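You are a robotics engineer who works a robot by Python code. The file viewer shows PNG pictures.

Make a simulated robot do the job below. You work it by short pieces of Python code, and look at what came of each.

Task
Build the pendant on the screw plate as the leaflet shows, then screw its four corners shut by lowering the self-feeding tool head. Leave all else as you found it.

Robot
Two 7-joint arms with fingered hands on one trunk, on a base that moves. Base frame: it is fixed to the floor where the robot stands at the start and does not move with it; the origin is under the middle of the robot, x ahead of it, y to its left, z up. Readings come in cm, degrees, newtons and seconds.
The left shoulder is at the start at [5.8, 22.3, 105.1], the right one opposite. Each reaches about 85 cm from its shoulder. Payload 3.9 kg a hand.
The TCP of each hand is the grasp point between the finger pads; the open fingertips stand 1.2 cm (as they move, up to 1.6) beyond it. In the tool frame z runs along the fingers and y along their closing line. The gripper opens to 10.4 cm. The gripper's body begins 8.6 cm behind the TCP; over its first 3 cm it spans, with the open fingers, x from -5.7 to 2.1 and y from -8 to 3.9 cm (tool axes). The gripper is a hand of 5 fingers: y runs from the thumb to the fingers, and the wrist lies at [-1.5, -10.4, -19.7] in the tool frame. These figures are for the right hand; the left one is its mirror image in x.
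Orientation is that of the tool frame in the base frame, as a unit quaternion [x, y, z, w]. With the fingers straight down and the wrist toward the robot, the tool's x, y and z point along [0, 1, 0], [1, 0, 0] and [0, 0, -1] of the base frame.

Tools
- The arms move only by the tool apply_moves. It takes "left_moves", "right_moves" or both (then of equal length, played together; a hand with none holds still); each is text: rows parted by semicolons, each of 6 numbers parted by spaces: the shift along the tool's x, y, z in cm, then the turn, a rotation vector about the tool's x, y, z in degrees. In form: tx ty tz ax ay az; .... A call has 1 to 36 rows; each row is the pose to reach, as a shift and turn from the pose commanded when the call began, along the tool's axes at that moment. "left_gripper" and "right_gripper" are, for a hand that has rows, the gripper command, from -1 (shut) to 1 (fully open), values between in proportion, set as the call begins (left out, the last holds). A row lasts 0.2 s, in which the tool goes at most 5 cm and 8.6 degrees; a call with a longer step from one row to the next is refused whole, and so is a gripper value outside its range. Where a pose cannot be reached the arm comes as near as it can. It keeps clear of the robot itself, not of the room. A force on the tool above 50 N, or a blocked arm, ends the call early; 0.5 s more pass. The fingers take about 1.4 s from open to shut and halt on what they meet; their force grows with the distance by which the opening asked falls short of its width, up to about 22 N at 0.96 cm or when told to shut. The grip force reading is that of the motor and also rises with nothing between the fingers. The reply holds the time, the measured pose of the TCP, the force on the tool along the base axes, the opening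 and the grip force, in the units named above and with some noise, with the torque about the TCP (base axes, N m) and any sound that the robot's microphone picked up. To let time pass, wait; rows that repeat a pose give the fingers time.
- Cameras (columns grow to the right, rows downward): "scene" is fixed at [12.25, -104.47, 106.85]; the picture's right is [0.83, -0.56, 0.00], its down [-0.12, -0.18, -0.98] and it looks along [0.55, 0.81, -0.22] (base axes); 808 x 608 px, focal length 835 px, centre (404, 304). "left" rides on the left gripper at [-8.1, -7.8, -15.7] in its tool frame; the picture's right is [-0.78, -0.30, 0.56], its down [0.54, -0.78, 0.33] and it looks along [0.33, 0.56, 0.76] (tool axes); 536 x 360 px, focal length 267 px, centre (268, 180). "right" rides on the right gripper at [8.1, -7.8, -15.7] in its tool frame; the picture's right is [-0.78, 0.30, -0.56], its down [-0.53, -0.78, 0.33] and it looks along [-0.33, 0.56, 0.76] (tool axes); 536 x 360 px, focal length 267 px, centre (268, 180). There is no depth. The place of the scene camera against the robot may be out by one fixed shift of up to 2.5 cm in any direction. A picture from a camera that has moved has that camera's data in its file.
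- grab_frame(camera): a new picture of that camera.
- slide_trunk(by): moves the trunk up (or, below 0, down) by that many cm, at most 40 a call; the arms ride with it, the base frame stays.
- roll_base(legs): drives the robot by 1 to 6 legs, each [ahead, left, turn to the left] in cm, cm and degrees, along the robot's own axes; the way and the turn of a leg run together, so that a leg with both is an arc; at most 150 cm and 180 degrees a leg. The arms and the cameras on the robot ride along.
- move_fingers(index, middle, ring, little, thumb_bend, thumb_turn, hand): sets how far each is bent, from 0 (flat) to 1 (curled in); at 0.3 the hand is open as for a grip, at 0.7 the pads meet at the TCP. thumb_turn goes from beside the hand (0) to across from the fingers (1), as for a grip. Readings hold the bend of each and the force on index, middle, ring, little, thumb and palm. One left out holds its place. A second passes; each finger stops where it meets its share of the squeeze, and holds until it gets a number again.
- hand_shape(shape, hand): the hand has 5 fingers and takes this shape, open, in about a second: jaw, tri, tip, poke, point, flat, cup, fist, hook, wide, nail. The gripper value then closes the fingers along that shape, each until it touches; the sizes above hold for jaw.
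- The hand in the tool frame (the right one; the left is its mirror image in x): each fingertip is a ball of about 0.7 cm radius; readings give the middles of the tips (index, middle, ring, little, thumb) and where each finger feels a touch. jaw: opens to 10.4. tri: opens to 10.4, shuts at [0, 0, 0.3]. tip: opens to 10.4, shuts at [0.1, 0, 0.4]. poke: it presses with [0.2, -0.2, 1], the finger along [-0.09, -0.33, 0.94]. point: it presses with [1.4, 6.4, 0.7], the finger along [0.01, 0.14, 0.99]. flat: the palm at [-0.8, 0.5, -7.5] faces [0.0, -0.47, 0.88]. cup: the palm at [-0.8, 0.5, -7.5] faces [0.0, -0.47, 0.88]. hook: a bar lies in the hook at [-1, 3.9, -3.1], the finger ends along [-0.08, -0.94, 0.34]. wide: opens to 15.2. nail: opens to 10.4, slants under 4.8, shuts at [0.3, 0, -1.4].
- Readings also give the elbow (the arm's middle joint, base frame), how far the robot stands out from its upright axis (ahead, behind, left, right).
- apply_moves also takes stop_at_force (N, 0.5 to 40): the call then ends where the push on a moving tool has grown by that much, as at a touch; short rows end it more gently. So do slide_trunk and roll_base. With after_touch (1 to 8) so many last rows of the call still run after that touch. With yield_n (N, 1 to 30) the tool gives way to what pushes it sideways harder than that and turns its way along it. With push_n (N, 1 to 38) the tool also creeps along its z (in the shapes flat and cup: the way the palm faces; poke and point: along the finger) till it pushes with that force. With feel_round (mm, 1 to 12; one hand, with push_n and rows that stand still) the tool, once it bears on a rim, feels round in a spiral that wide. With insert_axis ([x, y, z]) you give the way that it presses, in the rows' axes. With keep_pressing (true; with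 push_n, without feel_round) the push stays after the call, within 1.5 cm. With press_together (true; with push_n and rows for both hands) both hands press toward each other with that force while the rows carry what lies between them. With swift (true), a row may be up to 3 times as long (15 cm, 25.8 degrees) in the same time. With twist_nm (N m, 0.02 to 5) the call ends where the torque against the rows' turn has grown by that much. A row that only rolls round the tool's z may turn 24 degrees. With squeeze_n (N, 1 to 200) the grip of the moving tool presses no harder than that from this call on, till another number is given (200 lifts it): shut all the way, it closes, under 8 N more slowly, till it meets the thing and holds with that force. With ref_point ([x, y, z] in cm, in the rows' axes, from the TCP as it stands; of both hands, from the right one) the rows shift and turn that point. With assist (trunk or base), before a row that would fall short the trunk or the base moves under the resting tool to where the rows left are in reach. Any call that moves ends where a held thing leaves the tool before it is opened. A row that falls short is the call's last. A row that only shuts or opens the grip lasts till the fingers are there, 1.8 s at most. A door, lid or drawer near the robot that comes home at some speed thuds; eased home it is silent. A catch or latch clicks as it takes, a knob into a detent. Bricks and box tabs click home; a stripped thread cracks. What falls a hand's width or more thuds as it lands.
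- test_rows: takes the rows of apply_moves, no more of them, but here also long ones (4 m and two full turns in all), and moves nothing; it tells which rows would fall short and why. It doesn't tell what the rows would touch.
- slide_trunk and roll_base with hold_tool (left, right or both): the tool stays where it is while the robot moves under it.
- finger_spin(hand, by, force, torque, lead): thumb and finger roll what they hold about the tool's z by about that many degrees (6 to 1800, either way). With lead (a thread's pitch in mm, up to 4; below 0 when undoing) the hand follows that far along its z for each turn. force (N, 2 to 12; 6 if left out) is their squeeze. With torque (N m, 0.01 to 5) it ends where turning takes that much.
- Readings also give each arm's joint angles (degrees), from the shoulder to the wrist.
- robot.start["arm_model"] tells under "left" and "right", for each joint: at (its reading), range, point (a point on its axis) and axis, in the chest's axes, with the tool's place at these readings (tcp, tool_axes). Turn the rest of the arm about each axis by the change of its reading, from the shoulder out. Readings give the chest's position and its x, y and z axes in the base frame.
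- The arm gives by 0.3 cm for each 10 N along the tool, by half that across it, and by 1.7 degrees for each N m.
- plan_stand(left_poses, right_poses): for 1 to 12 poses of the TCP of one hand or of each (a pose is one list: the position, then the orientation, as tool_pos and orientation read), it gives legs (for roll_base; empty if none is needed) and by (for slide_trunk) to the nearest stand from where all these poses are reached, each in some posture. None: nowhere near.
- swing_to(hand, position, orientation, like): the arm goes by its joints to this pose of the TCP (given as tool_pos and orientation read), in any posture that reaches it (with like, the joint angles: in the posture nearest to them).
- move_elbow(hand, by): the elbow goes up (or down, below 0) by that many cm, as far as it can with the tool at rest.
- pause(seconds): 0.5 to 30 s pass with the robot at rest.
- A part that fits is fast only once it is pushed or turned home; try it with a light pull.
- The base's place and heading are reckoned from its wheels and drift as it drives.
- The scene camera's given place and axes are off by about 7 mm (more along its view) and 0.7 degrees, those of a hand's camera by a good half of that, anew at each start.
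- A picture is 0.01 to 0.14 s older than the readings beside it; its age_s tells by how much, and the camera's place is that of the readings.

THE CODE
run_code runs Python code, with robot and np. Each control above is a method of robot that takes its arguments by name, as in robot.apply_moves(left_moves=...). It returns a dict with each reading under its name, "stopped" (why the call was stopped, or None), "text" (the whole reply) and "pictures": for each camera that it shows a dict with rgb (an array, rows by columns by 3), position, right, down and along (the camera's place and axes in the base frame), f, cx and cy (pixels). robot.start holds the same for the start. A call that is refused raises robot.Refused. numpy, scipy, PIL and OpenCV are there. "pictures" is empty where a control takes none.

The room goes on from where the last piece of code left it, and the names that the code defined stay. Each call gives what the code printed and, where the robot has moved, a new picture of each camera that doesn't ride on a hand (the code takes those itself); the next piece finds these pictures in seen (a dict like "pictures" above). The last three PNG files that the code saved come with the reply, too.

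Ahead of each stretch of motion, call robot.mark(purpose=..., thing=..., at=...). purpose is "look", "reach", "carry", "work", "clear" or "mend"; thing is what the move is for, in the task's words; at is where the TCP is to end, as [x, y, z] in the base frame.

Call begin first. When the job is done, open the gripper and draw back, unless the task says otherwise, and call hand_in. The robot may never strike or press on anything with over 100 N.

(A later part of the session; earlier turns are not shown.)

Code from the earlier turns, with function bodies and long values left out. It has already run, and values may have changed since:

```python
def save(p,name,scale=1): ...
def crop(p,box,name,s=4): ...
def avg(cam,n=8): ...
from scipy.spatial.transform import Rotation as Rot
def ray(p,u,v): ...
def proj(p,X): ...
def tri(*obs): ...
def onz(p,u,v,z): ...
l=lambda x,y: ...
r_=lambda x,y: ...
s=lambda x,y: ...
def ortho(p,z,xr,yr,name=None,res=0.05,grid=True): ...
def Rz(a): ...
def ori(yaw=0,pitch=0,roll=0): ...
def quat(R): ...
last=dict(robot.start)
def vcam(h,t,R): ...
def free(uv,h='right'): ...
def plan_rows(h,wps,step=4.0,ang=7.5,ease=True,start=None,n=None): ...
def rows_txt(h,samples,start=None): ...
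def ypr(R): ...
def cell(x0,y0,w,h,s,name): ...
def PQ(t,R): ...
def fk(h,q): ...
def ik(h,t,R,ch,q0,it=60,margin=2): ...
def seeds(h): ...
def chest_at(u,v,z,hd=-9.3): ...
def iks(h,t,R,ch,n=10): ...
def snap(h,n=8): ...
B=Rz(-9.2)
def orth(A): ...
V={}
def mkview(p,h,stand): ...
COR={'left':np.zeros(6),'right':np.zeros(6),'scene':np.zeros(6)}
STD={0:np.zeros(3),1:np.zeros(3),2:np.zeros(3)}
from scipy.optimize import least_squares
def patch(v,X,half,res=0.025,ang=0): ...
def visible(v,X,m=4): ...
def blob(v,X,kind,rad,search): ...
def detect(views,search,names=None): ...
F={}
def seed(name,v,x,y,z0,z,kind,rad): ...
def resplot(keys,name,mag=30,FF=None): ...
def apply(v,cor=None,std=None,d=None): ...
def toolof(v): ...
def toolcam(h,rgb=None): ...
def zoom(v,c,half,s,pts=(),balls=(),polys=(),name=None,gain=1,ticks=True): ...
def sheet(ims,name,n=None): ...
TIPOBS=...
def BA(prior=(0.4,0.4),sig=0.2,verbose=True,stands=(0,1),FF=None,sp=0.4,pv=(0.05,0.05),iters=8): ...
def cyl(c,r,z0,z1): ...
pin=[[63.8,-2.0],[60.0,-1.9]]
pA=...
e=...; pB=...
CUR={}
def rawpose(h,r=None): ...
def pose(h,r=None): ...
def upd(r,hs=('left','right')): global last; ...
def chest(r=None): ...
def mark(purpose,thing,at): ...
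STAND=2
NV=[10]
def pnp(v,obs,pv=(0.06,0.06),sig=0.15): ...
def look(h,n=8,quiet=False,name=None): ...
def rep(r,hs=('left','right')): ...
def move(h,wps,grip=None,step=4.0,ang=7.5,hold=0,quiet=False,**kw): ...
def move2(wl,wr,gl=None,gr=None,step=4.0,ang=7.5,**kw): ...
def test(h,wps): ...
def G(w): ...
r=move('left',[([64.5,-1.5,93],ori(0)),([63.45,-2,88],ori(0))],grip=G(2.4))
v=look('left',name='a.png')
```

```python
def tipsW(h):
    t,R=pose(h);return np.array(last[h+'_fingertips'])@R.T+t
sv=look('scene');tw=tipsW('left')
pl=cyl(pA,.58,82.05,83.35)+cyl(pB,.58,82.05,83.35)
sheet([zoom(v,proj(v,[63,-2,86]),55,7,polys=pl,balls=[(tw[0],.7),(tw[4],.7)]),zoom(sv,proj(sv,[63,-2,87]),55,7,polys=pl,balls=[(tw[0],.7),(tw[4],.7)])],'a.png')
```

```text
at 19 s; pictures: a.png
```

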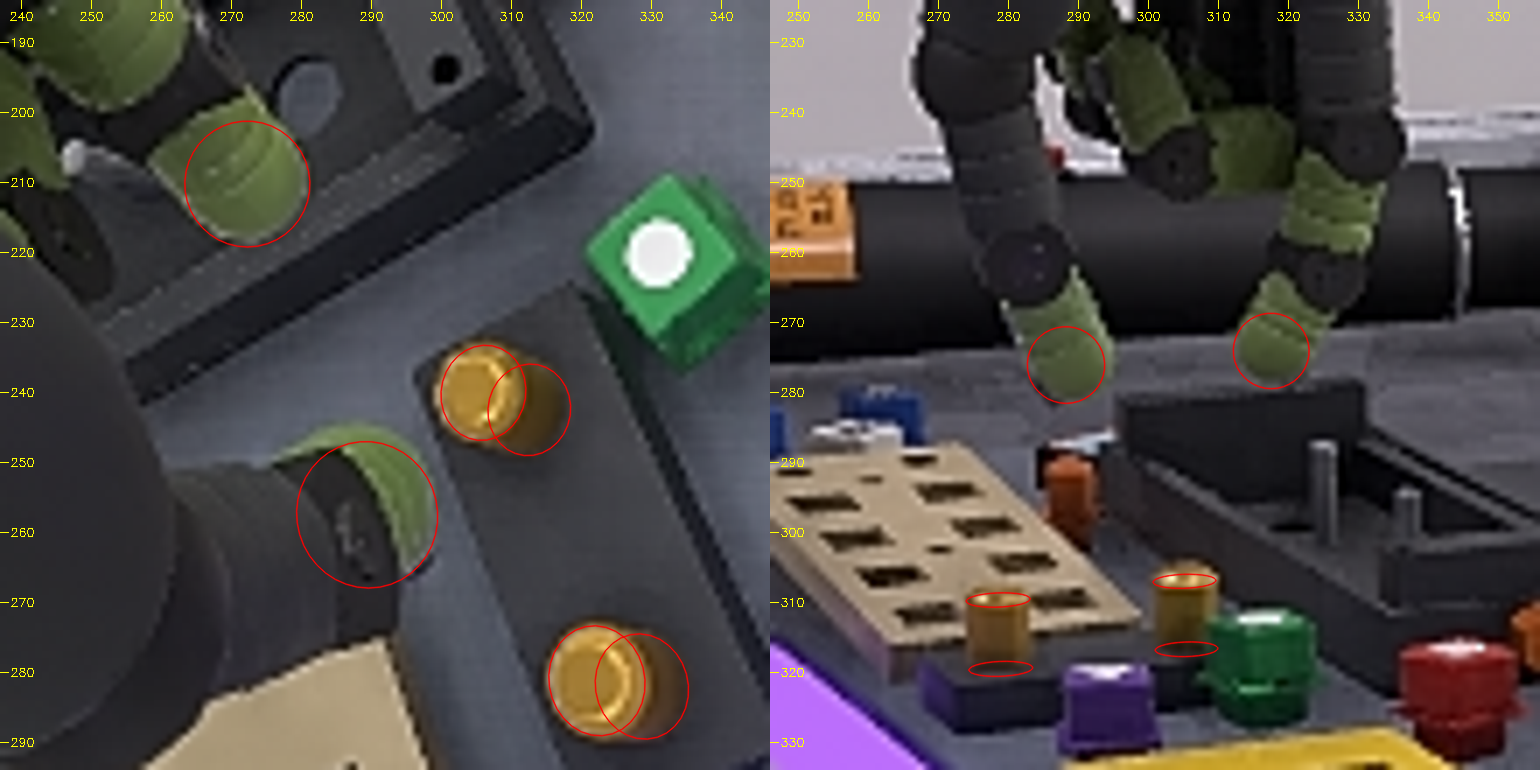

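```python
r=move('left',[([63.5,-2.0,85.2],ori(0)),([63.5,-2.0,83.35],ori(0))],grip=G(1.9),step=1.5,stop_at_force=4);print(r['left_fingertips'])
v=look('left');sv=look('scene');tw=tipsW('left')
sheet([zoom(v,proj(v,[63,-2,83]),45,8,polys=pl,balls=[(tw[0],.7),(tw[4],.7)]),zoom(sv,proj(sv,[63,-2,84]),45,8,polys=pl,balls=[(tw[0],.7),(tw[4],.7)])],'a.png')
```

```text
left t=21.5 [63.41 -1.9  83.45] ypr [ 0.12 -0.41  0.05] F [-1.01 -0.67  1.  ] T [-0.    0.02  0.01] w 1.8 g 0.2 ff [0.1, 0.2, 0.0, 0.0, 0.1, 0.0] q [54.4, 31.5, -82.5, 125.7, 19.6, -96.0, 85.2] elb [ 50.96  29.44 100.64]
[[0.01, 1.72, 0.4], [0.94, -0.41, -4.68], [2.46, -0.74, -5.63], [3.77, -0.75, -6.23], [0.03, -1.85, 0.19]]
L13 n 17 med 0.14 d [-0.07  0.11 -0.11 -0.02  0.08 -0.08] tool [63.38 -1.92 83.42] [ 0.14 -0.28  0.01] raw-tool [0.03 0.02 0.03]
at 22 s; pictures: scene, a.png
```

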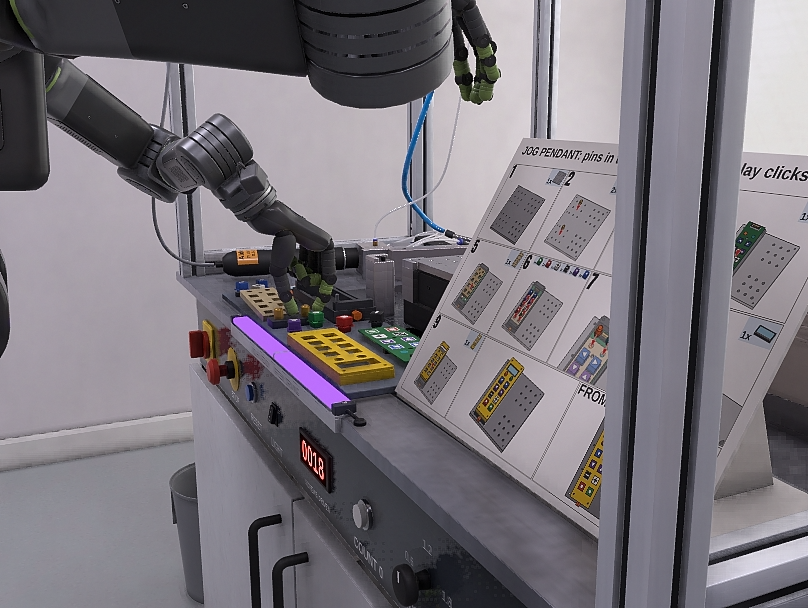

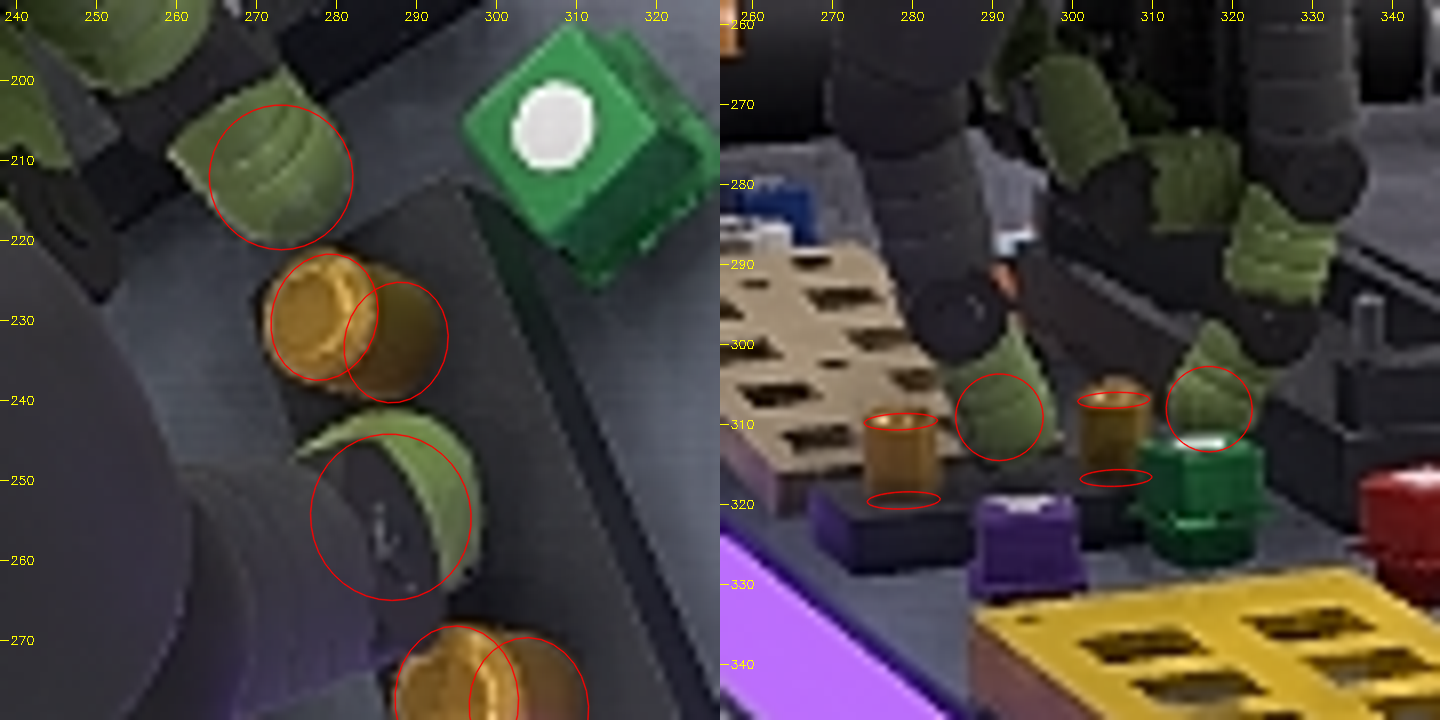

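```python
def shut(h,sq=12,n=4,**kw):
    r=upd(robot.apply_moves(**{h+'_moves':'; '.join(['0 0 0 0 0 0']*n),h+'_gripper':-1},squeeze_n=sq,**kw),(h,));rep(r,(h,));print(r[h+'_fingertips'][0],r[h+'_fingertips'][4]);return r
r=move('left',[([63.45,-1.95,83.15],ori(0))],quiet=True)
r=shut('left',12,n=2)
v=look('left');vg=v
```

```text
left t=23.6 [63.66 -2.02 83.38] ypr [-0.37 -0.07 -0.09] F [-0.27 -1.46  2.2 ] T [-0.02  0.06 -0.01] w 0.49 g 11.6 ff [11.9, 0.0, 0.0, 0.0, 14.1, 0.1] q [54.3, 31.7, -82.7, 125.6, 19.1, -95.1, 85.0] elb [ 51.09  30.11 100.18]
  >> left_mean force [-0.97, 0.08, 2.71]
  >> left_touch [[0.02, 0.59, 0.31], None, None, None, [0.04, -0.69, 0.53]]
[-0.15, 0.99, 0.37] [-0.11, -1.02, 0.32]
L15 n 16 med 0.12 d [-0.05  0.13 -0.06  0.03 -0.04 -0.07] tool [63.48 -1.97 83.31] [-0.33  0.   -0.2 ] raw-tool [ 0.19 -0.05  0.07]
at 24 s; pictures: scene
```

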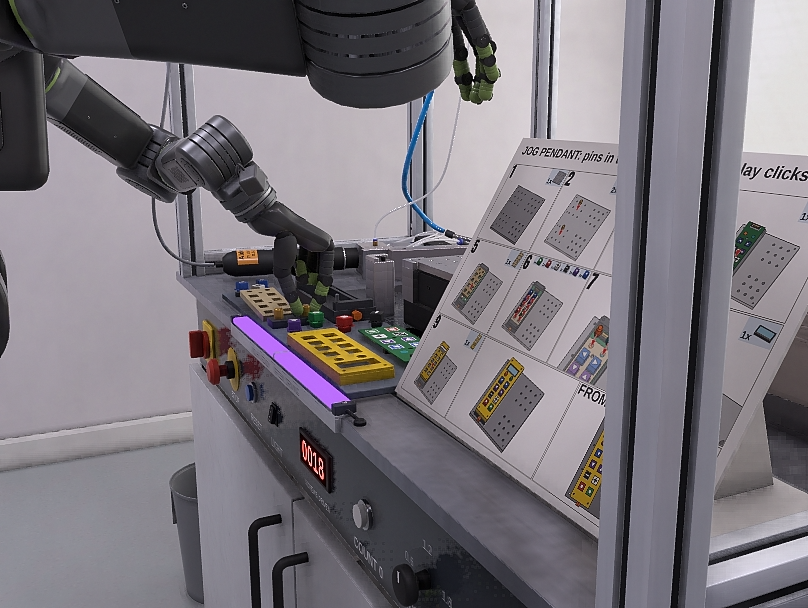

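```python
mark('carry','first pin',[91.43,-9.63,90.4])
r=move('left',[([63.48,-1.97,85.3],None),([63.5,-2,92.5],ori(0))],step=2)
v=look('left');sv=look('scene');tw=tipsW('left');t,R=pose('left')
sheet([zoom(v,proj(v,t),35,10,balls=[(tw[0],.7),(tw[4],.7)]),zoom(sv,proj(sv,t),35,10,balls=[(tw[0],.7),(tw[4],.7)]),zoom(vg,proj(v,t),35,10)],'a.png',2)
```

```text
left t=25.2 [63.6  -2.02 92.42] ypr [0.12 0.12 0.5 ] F [-0.23  0.17  0.3 ] T [-0.01 -0.01 -0.01] w 0.54 g 5.5 ff [6.2, 0.0, 0.0, 0.0, 6.2, 0.0] q [62.8, 29.0, -73.9, 131.6, 32.1, -107.6, 83.9] elb [ 54.32  28.2  104.17]
  >> left_touch [[-0.03, 0.63, 0.42], None, None, None, [-0.04, -0.61, 0.31]]
L16 n 38 med 0.12 d [-0.12  0.21  0.04 -0.02 -0.02 -0.18] tool [63.55 -2.04 92.4 ] [0.24 0.19 0.38] raw-tool [0.05 0.02 0.02]
at 25 s; pictures: scene, a.png
```

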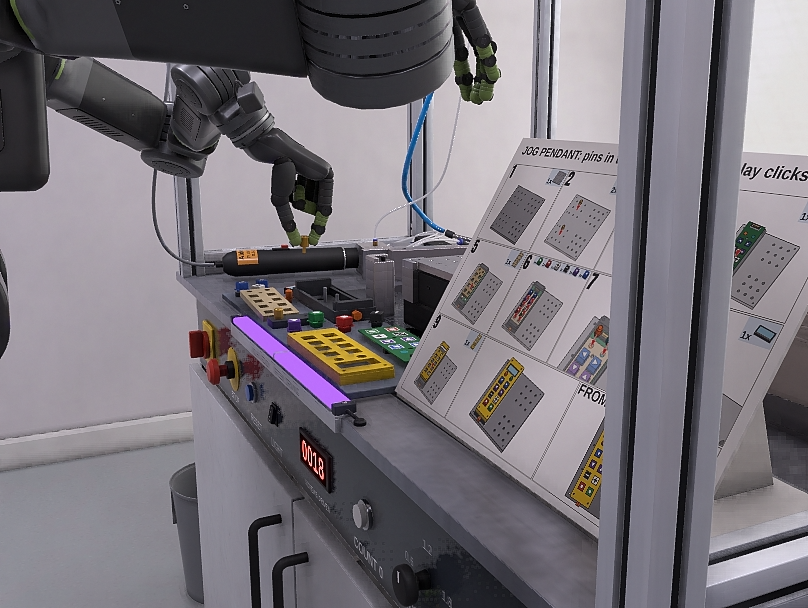

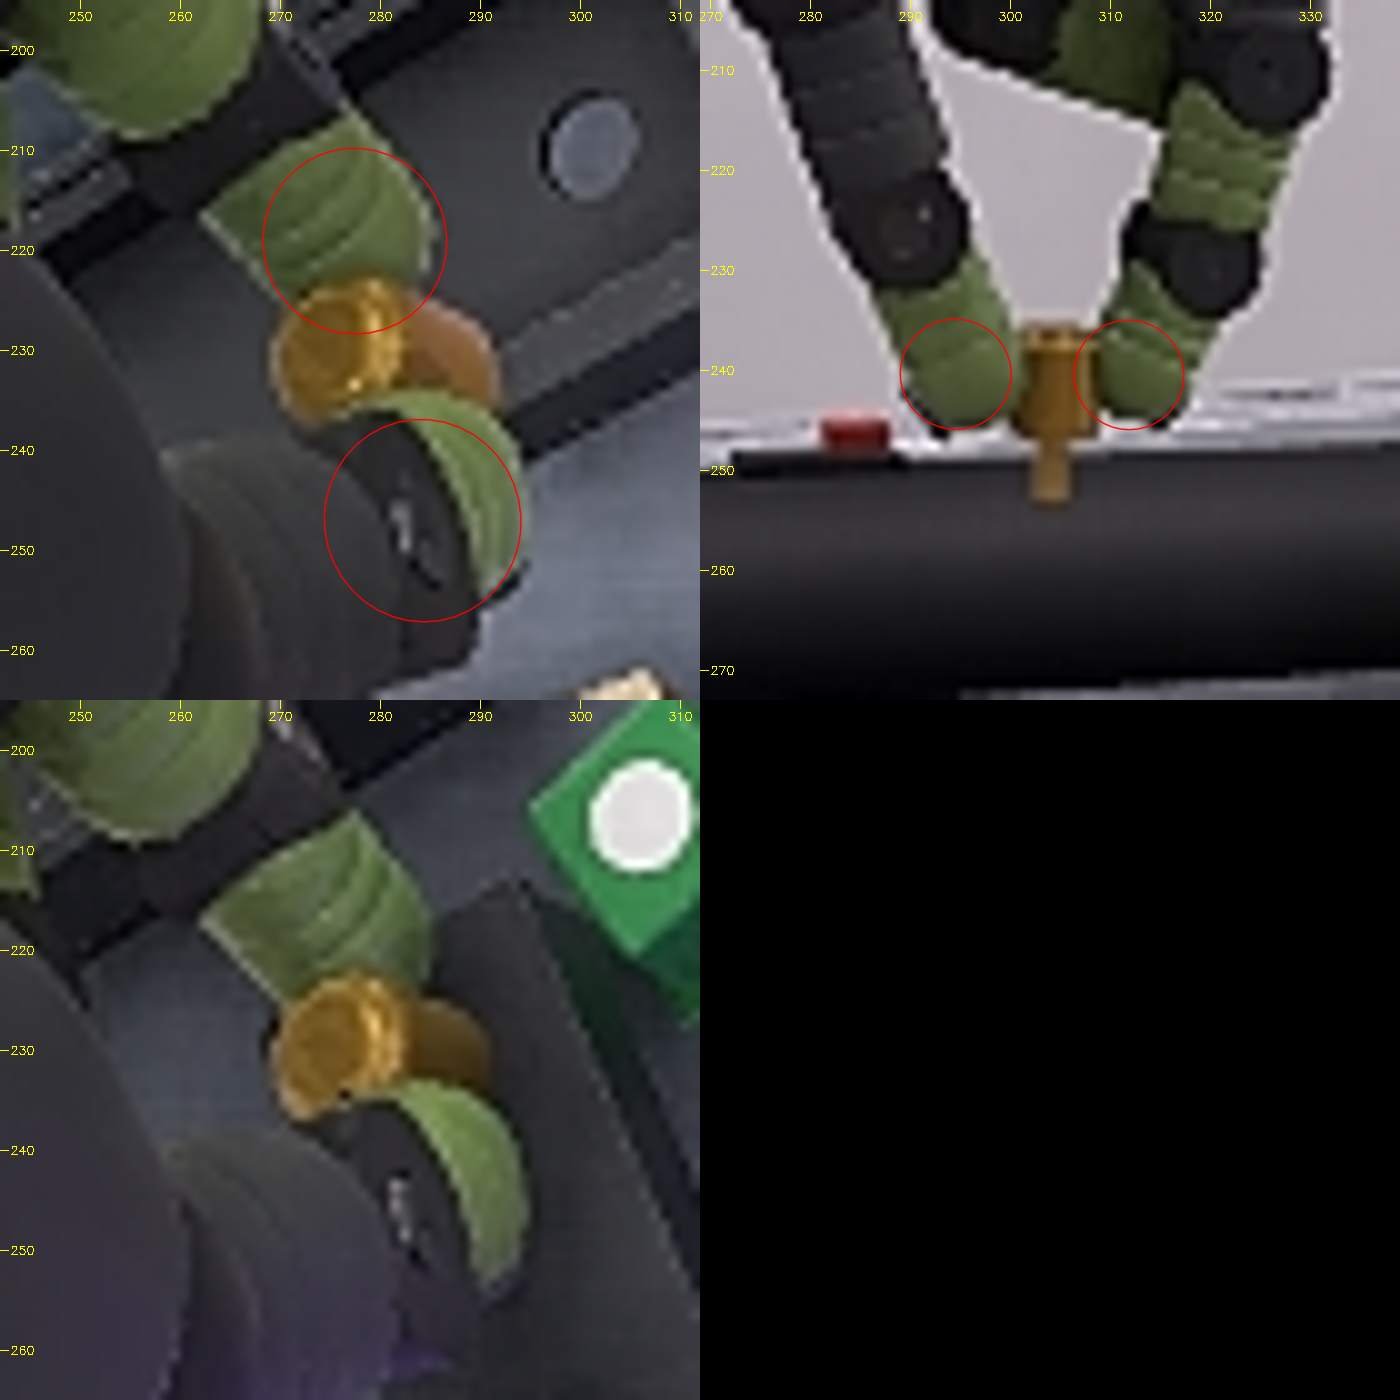

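```python
top,e=tri((v,275.1,231),(sv,304.3,235.7));print(top,e,R.T@(top-t))
def circ(c,ax,r,n=30):
    ax=np.array(ax,float);ax/=np.linalg.norm(ax);e1=np.cross(ax,[1,0.1,0.2]);e1/=np.linalg.norm(e1);e2=np.cross(ax,e1)
    a=np.linspace(0,2*np.pi,n)[:,None];return np.array(c)+r*(np.cos(a)*e1+np.sin(a)*e2)
def pinmodel(top,ax):
    ax=np.array(ax,float);ax/=np.linalg.norm(ax)
    return [circ(top+ax*d,ax,r) for d,r in ((0,.42),(.15,.56),(1.42,.56),(2.22,.22))]
pm=pinmodel(top,[0,0,-1])
sheet([zoom(v,proj(v,top+[0,0,-.8]),20,18,polys=pm,gain=1.4),zoom(sv,proj(sv,top+[0,0,-1]),20,18,polys=pm,gain=1.4)],'a.png')
```

```text
[63.54 -1.99 92.67] [0.9, 0.5] [ 0.05 -0.   -0.27]
at 25 s; pictures: a.png
```

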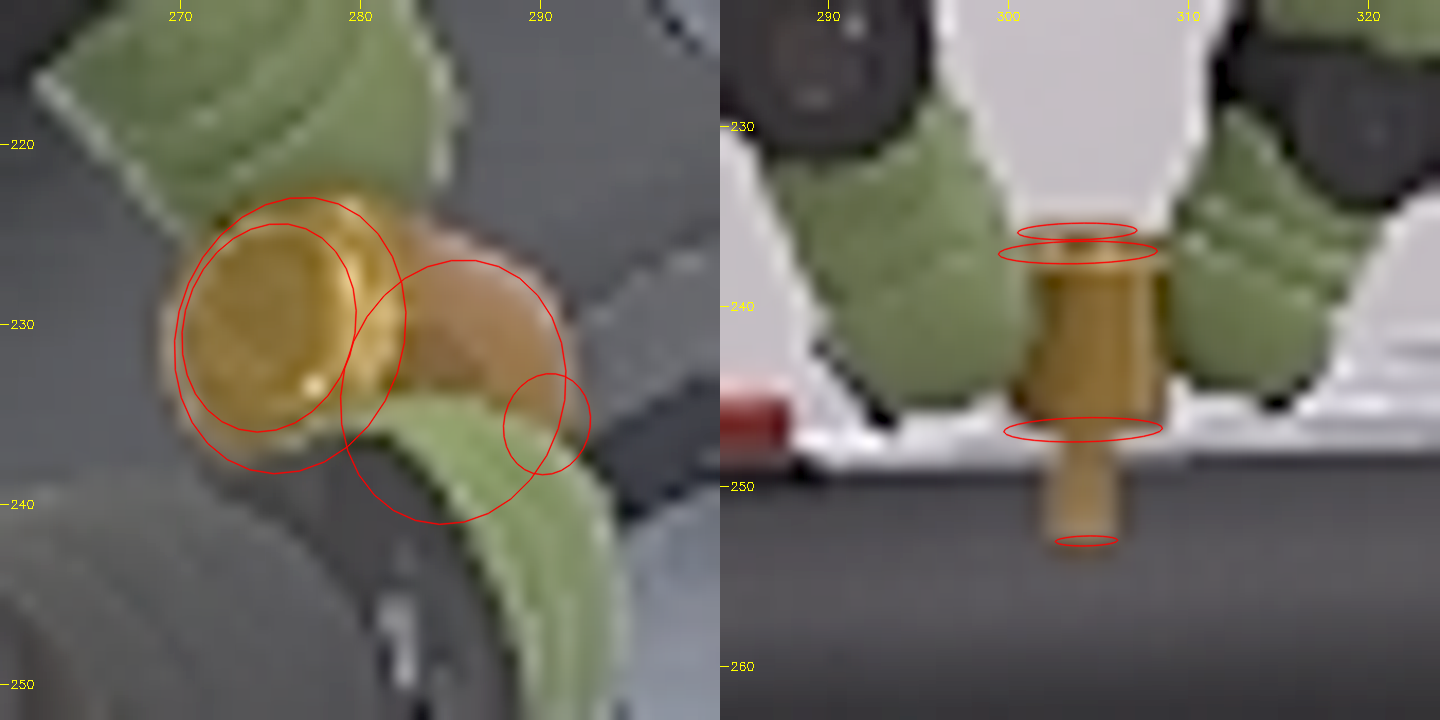

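```python
tipT=np.array([0.05,0.02,1.96])
def at_point(X,pT,R): return np.array(X,float)-R@pT
def plate_holes():
    n=[f'p{i}{j}' for i in range(6) for j in range(3)];X=np.array([F[k]['X'] for k in n])
    return X[:9].mean(0),X[9:].mean(0)
hN,hF=plate_holes();print(hN,hF)
r=move('left',[([72,-5,94],ori(0)),([88,-9,93.3],ori(0)),(at_point(hF+[0,0,0.45],tipT,ori(0)),ori(0))])
v=look('left',name='b.png');t,R=pose('left');print('tip-hole',t+R@tipT-hF)
pm=pinmodel(t+R@[0.05,0,-0.27],R@[0,0,1])
sheet([zoom(v,proj(v,t+R@tipT),40,14,polys=pm+[circ(F[f'p{i}{j}']['X'],[0,0,1],.22) for i in (3,4,5) for j in range(3)],gain=1)],'a.png')
```

```text
[81.38 -9.61 89.1 ] [91.43 -9.63 89.1 ]
left t=27.6 [91.23 -9.92 91.41] ypr [-0.21 -0.57  0.03] F [-0.68 -0.21 -0.4 ] T [0.03 0.01 0.03] w 0.4 g 5.9 ff [10.4, 0.1, 0.1, 0.0, 10.1, 0.1] q [75.2, 1.7, -69.7, 55.5, 36.7, -72.1, 52.0] elb [ 59.51  13.42 109.3 ]
  >> left_touch [[0.0, 0.65, 0.37], None, None, None, [0.11, -0.61, 0.37]]
L18 n 13 med 0.14 d [ 0.1  -0.01  0.07  0.02 -0.    0.03] tool [91.24 -9.93 91.49] [-0.28 -0.42  0.04] raw-tool [-0.01  0.01 -0.08]
tip-hole [-0.18 -0.25  0.43]
at 28 s; pictures: scene, b.png, a.png
```

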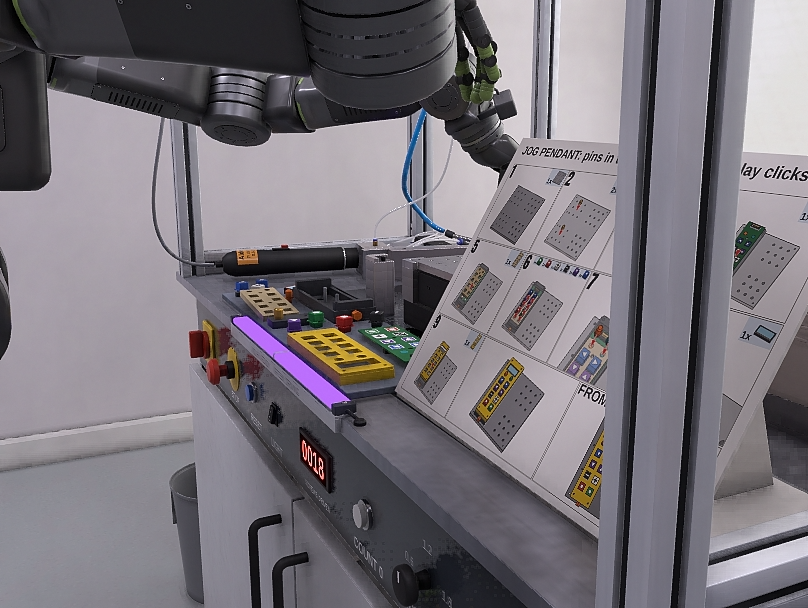

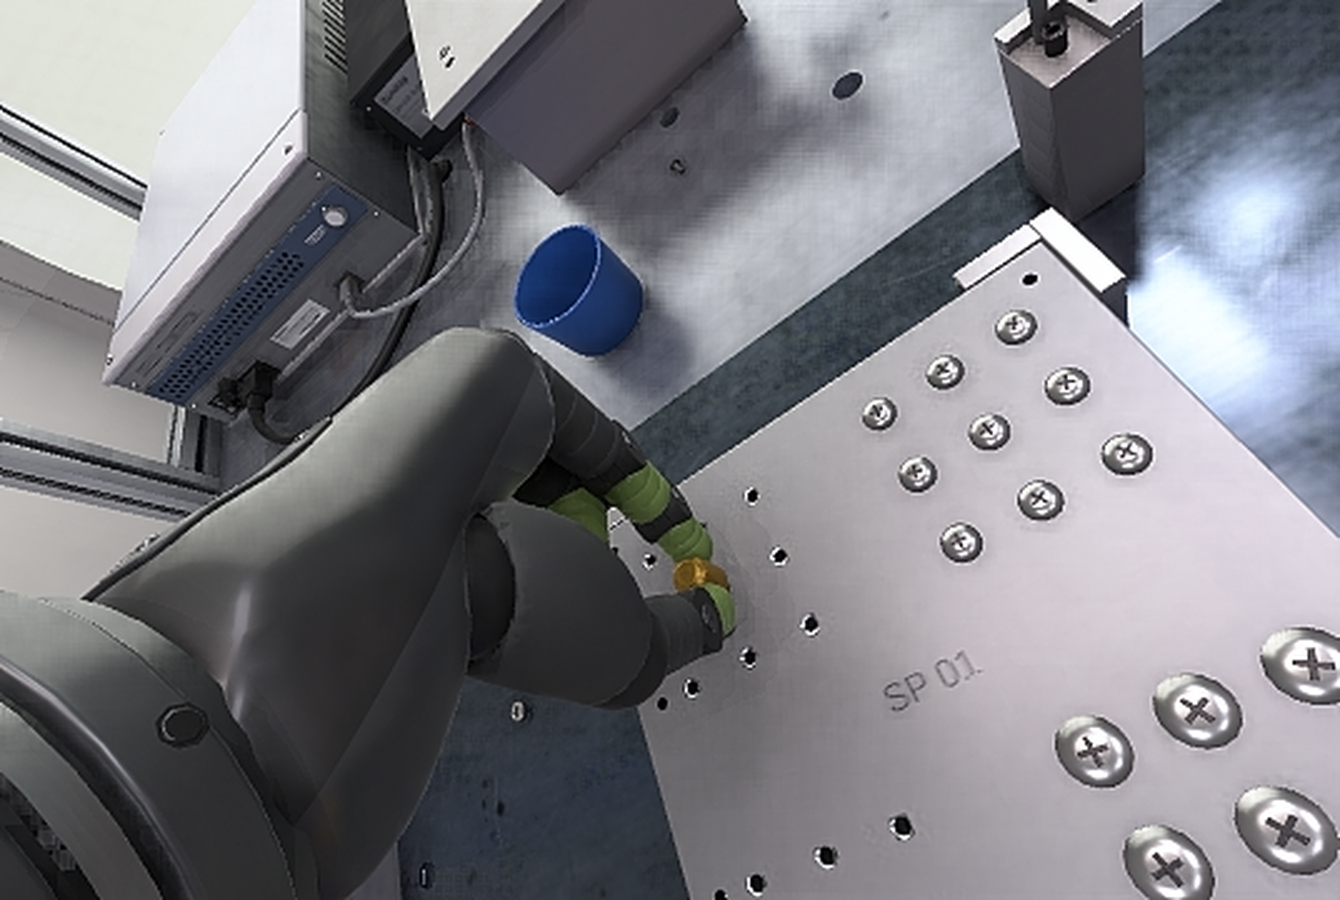

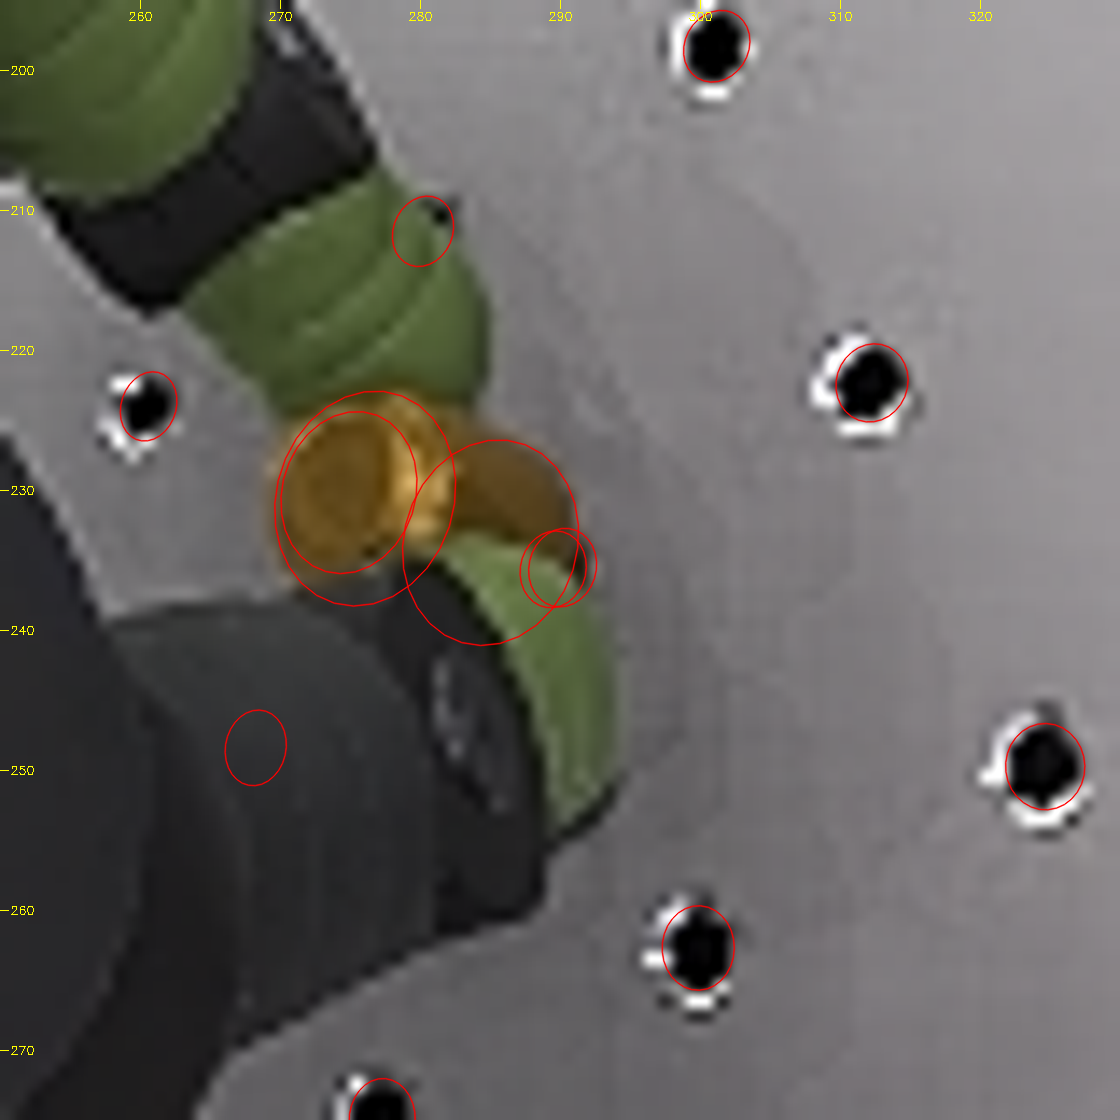

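```python
tipT=np.array([0.08,0.05,1.95])
r=move('left',[(at_point(hF+[0,0,0.18],tipT,ori(0)),ori(0))],hold=1)
v=look('left');t,R=pose('left');print('tip-hole',t+R@tipT-hF)
def pinmodel(top,ax):
    ax=np.array(ax,float);ax/=np.linalg.norm(ax)
    return [circ(top+ax*d,ax,r) for d,r in ((0,.45),(.15,.6),(1.42,.6),(2.22,.21))]
pm=pinmodel(t+R@[0.05,0.03,-0.27],R@[0,0,1])
sheet([zoom(v,proj(v,t+R@[0,0,1]),20,18,polys=pm+[circ(hF,[0,0,1],.22)],gain=1.3),zoom(v,proj(v,t+R@[0,0,1]),20,18,gain=1.3)],'a.png')
```

```text
left t=28.3 [91.41 -9.64 91.07] ypr [ 0.12  0.01 -0.16] F [-0.62  0.1  -0.6 ] T [ 0.03 -0.01  0.02] w 0.43 g 5.0 ff [6.5, 0.1, 0.0, 0.0, 6.5, 0.1] q [74.9, 2.0, -69.8, 55.3, 36.1, -71.4, 52.6] elb [ 59.45  13.4  109.26]
  >> left_touch [[0.05, 0.44, 0.36], None, None, None, [-0.01, -0.59, 0.4]]
L19 n 12 med 0.17 d [ 0.05 -0.01  0.03  0.06 -0.03  0.05] tool [91.52 -9.66 91.17] [ 0.2   0.09 -0.27] raw-tool [-0.11  0.02 -0.1 ]
tip-hole [0.14 0.04 0.12]
at 28 s; pictures: scene, a.png
```

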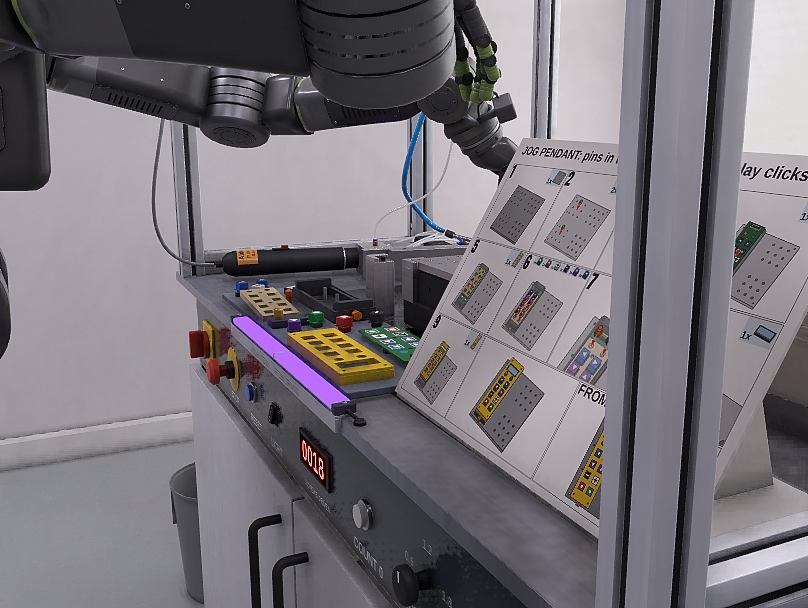

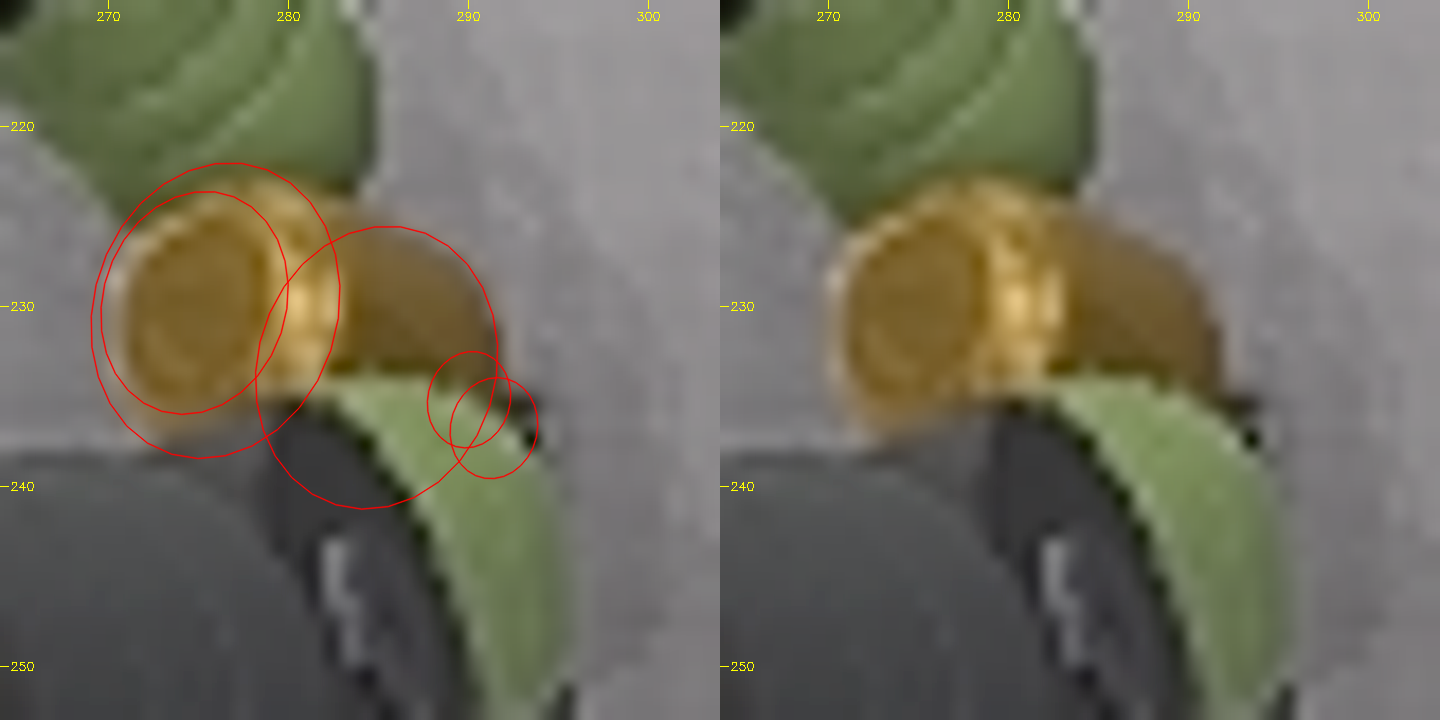

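```python
mark('work','first pin',[91.4,-9.65,90.2])
t,R=pose('left');a=t+[-0.11,0.0,0]
r=move('left',[(a,R),(a+[0,0,-1.05],R)],step=0.15,stop_at_force=3.5)
v=look('left');t,R=pose('left');print('tip-hole',t+R@tipT-hF)
pm=pinmodel(hF+[0,0,1.42],[0,0,-1])
sheet([zoom(v,proj(v,t+R@[0,0,1]),20,18,polys=pm,gain=1.3),zoom(v,proj(v,t+R@[0,0,1]),20,18,gain=1.3)],'a.png')
```

```text
STOPPED: stopped in row 8 (left hand): the force on the tool changed by as much as was asked; the commanded pose now lies on the row's line, as far along as the tool got
left t=30.7 [91.38 -9.7  90.16] ypr [ 0.12 -0.15 -0.17] F [-0.72  0.09  1.7 ] T [-0.01  0.01 -0.02] w 0.57 g 7.8 ff [7.7, 0.0, 0.0, 0.0, 8.9, 0.0] q [75.2, 2.1, -71.9, 54.8, 37.3, -70.1, 53.5] elb [ 59.85  13.59 108.91]
  >> left_touch [[0.05, 0.53, 0.37], None, None, None, [-0.02, -0.77, 0.46]]
  >> stopped in row 8 (left hand) the force on the tool changed by as much as was asked; the commanded pose now lies on the row's line, as far along as the tool got
L20 n 10 med 0.15 d [ 0.11  0.05 -0.03 -0.01 -0.07  0.02] tool [91.49 -9.68 90.3 ] [ 0.22 -0.06 -0.07] raw-tool [-0.11 -0.02 -0.14]
tip-hole [ 0.11  0.03 -0.75]
at 31 s; pictures: scene, a.png
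```

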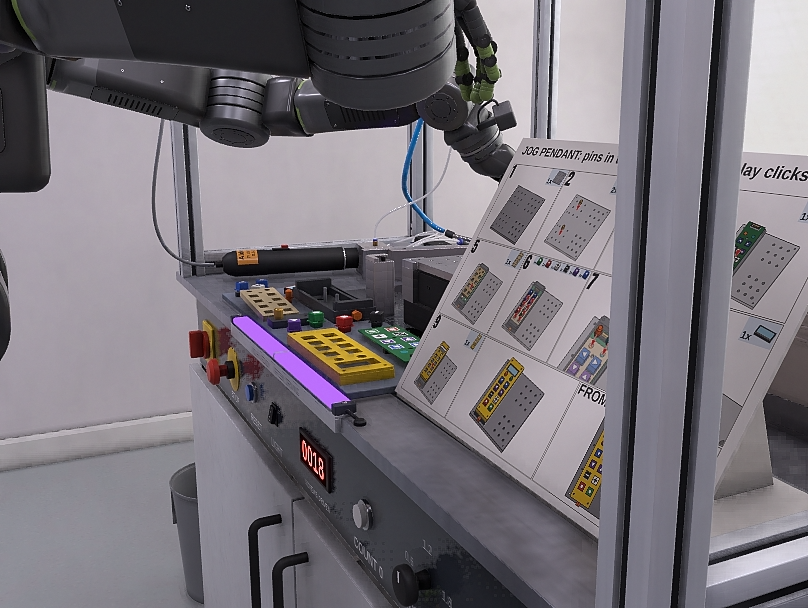

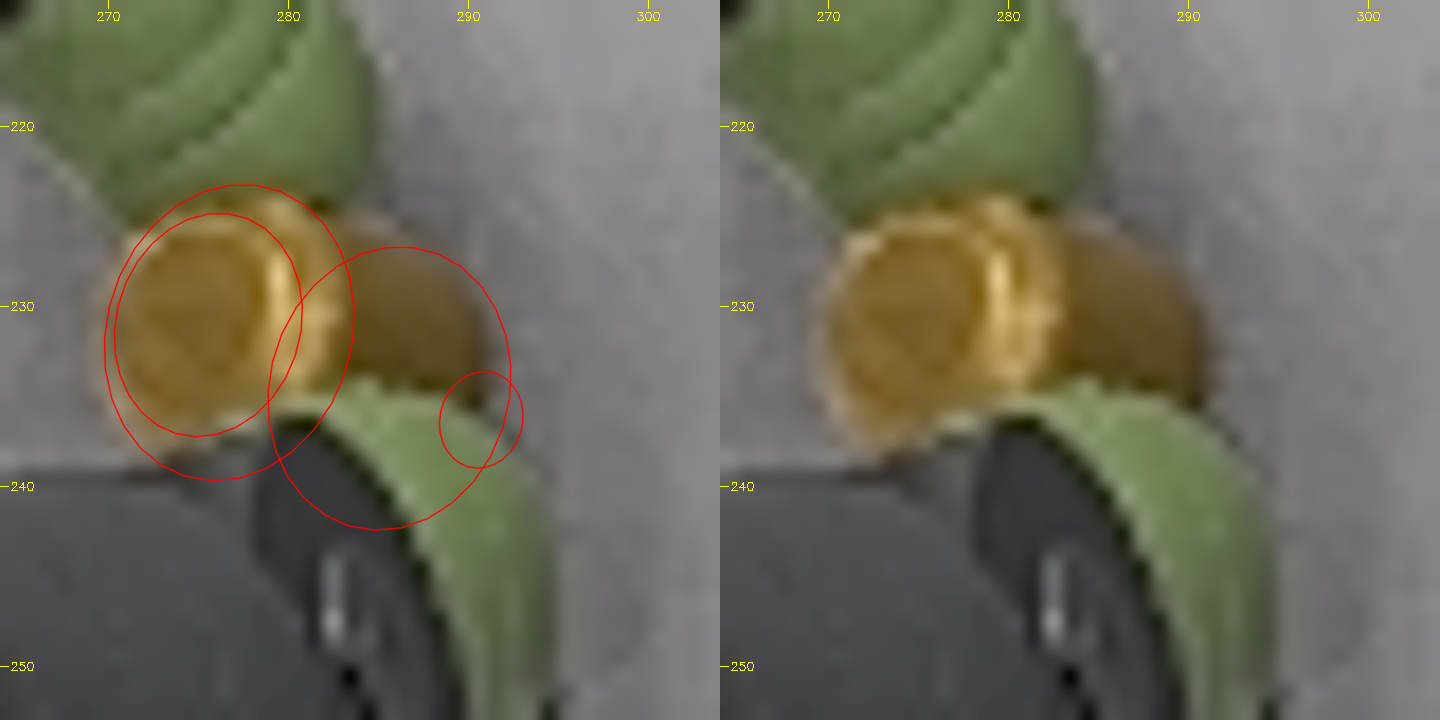

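```python
def press(h,N,n=4,**kw):
    r=upd(robot.apply_moves(**{h+'_moves':'; '.join(['0 0 0 0 0 0']*n)},push_n=N,**kw),(h,));rep(r,(h,));return r
r=press('left',6)
v=look('left');t,R=pose('left');print('tip-hole',t+R@tipT-hF)
sheet([zoom(v,proj(v,t+R@[0,0,1]),20,18,polys=pm,gain=1.3),zoom(v,proj(v,t+R@[0,0,1]),20,18,gain=1.3)],'a.png')
```

```text
left t=31.8 [91.4  -9.71 90.14] ypr [ 0.03 -0.06 -0.25] F [-2.31  1.14  6.  ] T [-0.04  0.08 -0.03] w 0.56 g 11.5 ff [11.2, 0.0, 0.0, 0.0, 17.3, 0.1] q [75.1, 2.0, -71.9, 54.5, 37.3, -69.8, 53.4] elb [ 59.33  13.31 108.77]
  >> left_mean force [-1.86, 0.35, 4.49]
  >> left_touch [[0.0, 0.52, 0.4], None, None, None, [0.03, -0.98, 0.61]]
L21 n 10 med 0.12 d [ 0.22  0.08  0.03  0.04 -0.08  0.02] tool [91.52 -9.69 90.28] [ 0.18  0.02 -0.21] raw-tool [-0.12 -0.02 -0.14]
tip-hole [ 0.15  0.01 -0.77]
at 32 s; pictures: scene, a.png
```

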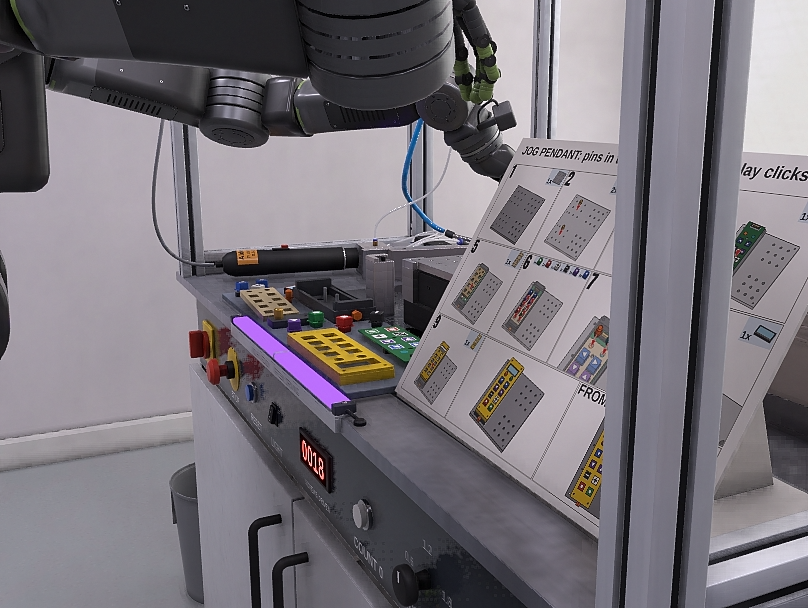

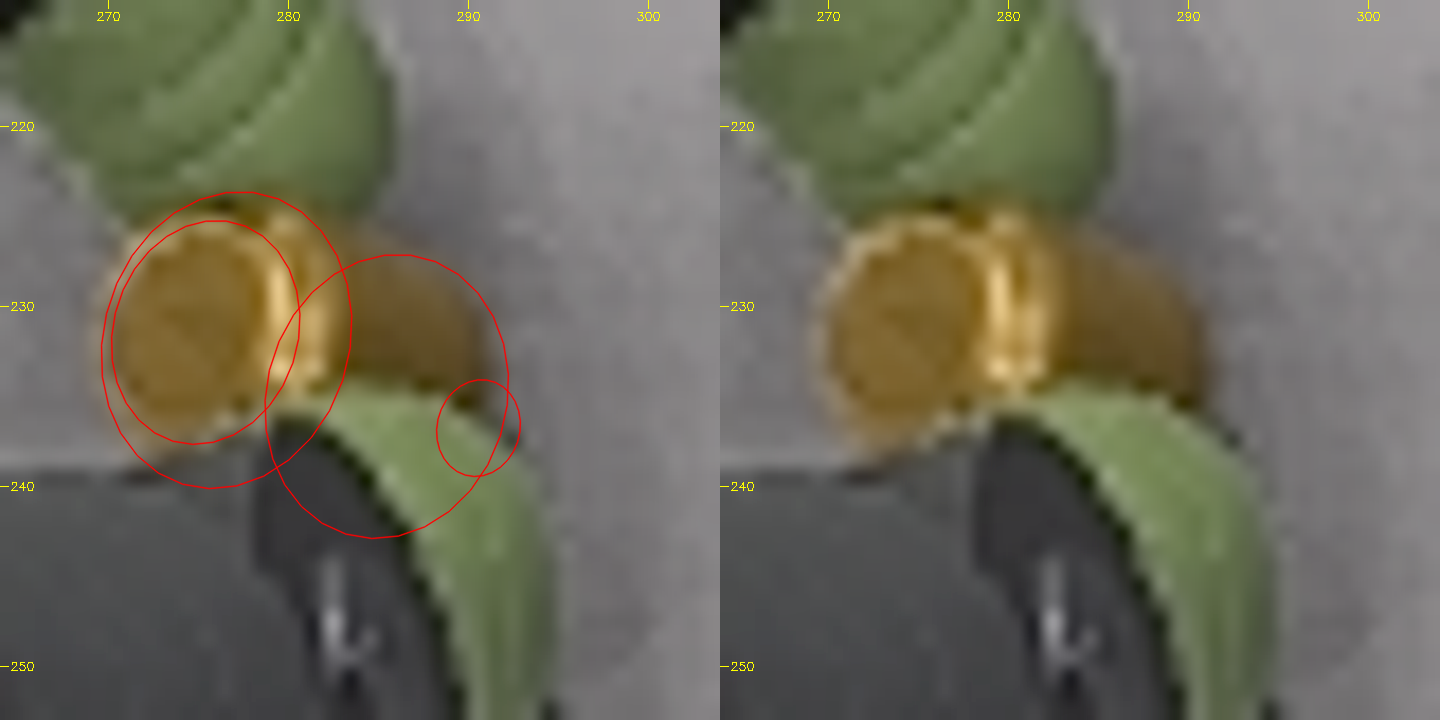

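```python
mark('clear','first pin',[85,-7,95])
t,R=pose('left')
def release(h,w,wps,wait=2,step=3.0,ang=7.5,**kw):
    t,R=pose(h);sm=[(t,R)]*wait+plan_rows(h,wps,step,ang)
    r=upd(robot.apply_moves(**{h+'_moves':rows_txt(h,sm),h+'_gripper':G(w)},**kw),(h,));rep(r,(h,));return r
r=release('left',2.0,[(t+[0,0,1.0],R),(t+[0,0,3],R),([85,-7,95],ori(0))])
F['p41']['gone']=True
v=look('left');vr=look('right')
sheet([zoom(x,proj(x,hF+[0,0,.7]),20,14,polys=pm,gain=1.2) for x in (v,vr)]+[zoom(x,proj(x,hF+[0,0,.7]),20,14,gain=1.2) for x in (v,vr)],'a.png',2)
```

```text
left t=35.4 [84.77 -6.9  94.58] ypr [ 0.12  0.09 -0.07] F [ 0.31 -0.05 -0.2 ] T [ 0.   -0.01  0.01] w 2.18 g 0.0 ff [0.1, 0.0, 0.0, 0.1, 0.1, 0.0] q [74.8, 13.9, -70.6, 82.2, 38.0, -84.3, 61.7] elb [ 58.93  20.49 109.13]
L22 n 21 med 0.16 d [ 0.    0.12  0.15  0.02 -0.05  0.02] tool [84.81 -6.95 94.72] [ 0.32  0.22 -0.12] raw-tool [-0.03  0.04 -0.14]
R23 n 40 med 0.09 d [-0.09  0.02  0.1   0.07 -0.02 -0.06] tool [ 68.22 -25.86 110.12] [ 0.1  -2.58  4.67] raw-tool [-0.03  0.03 -0.14]
at 35 s; pictures: scene, a.png
```

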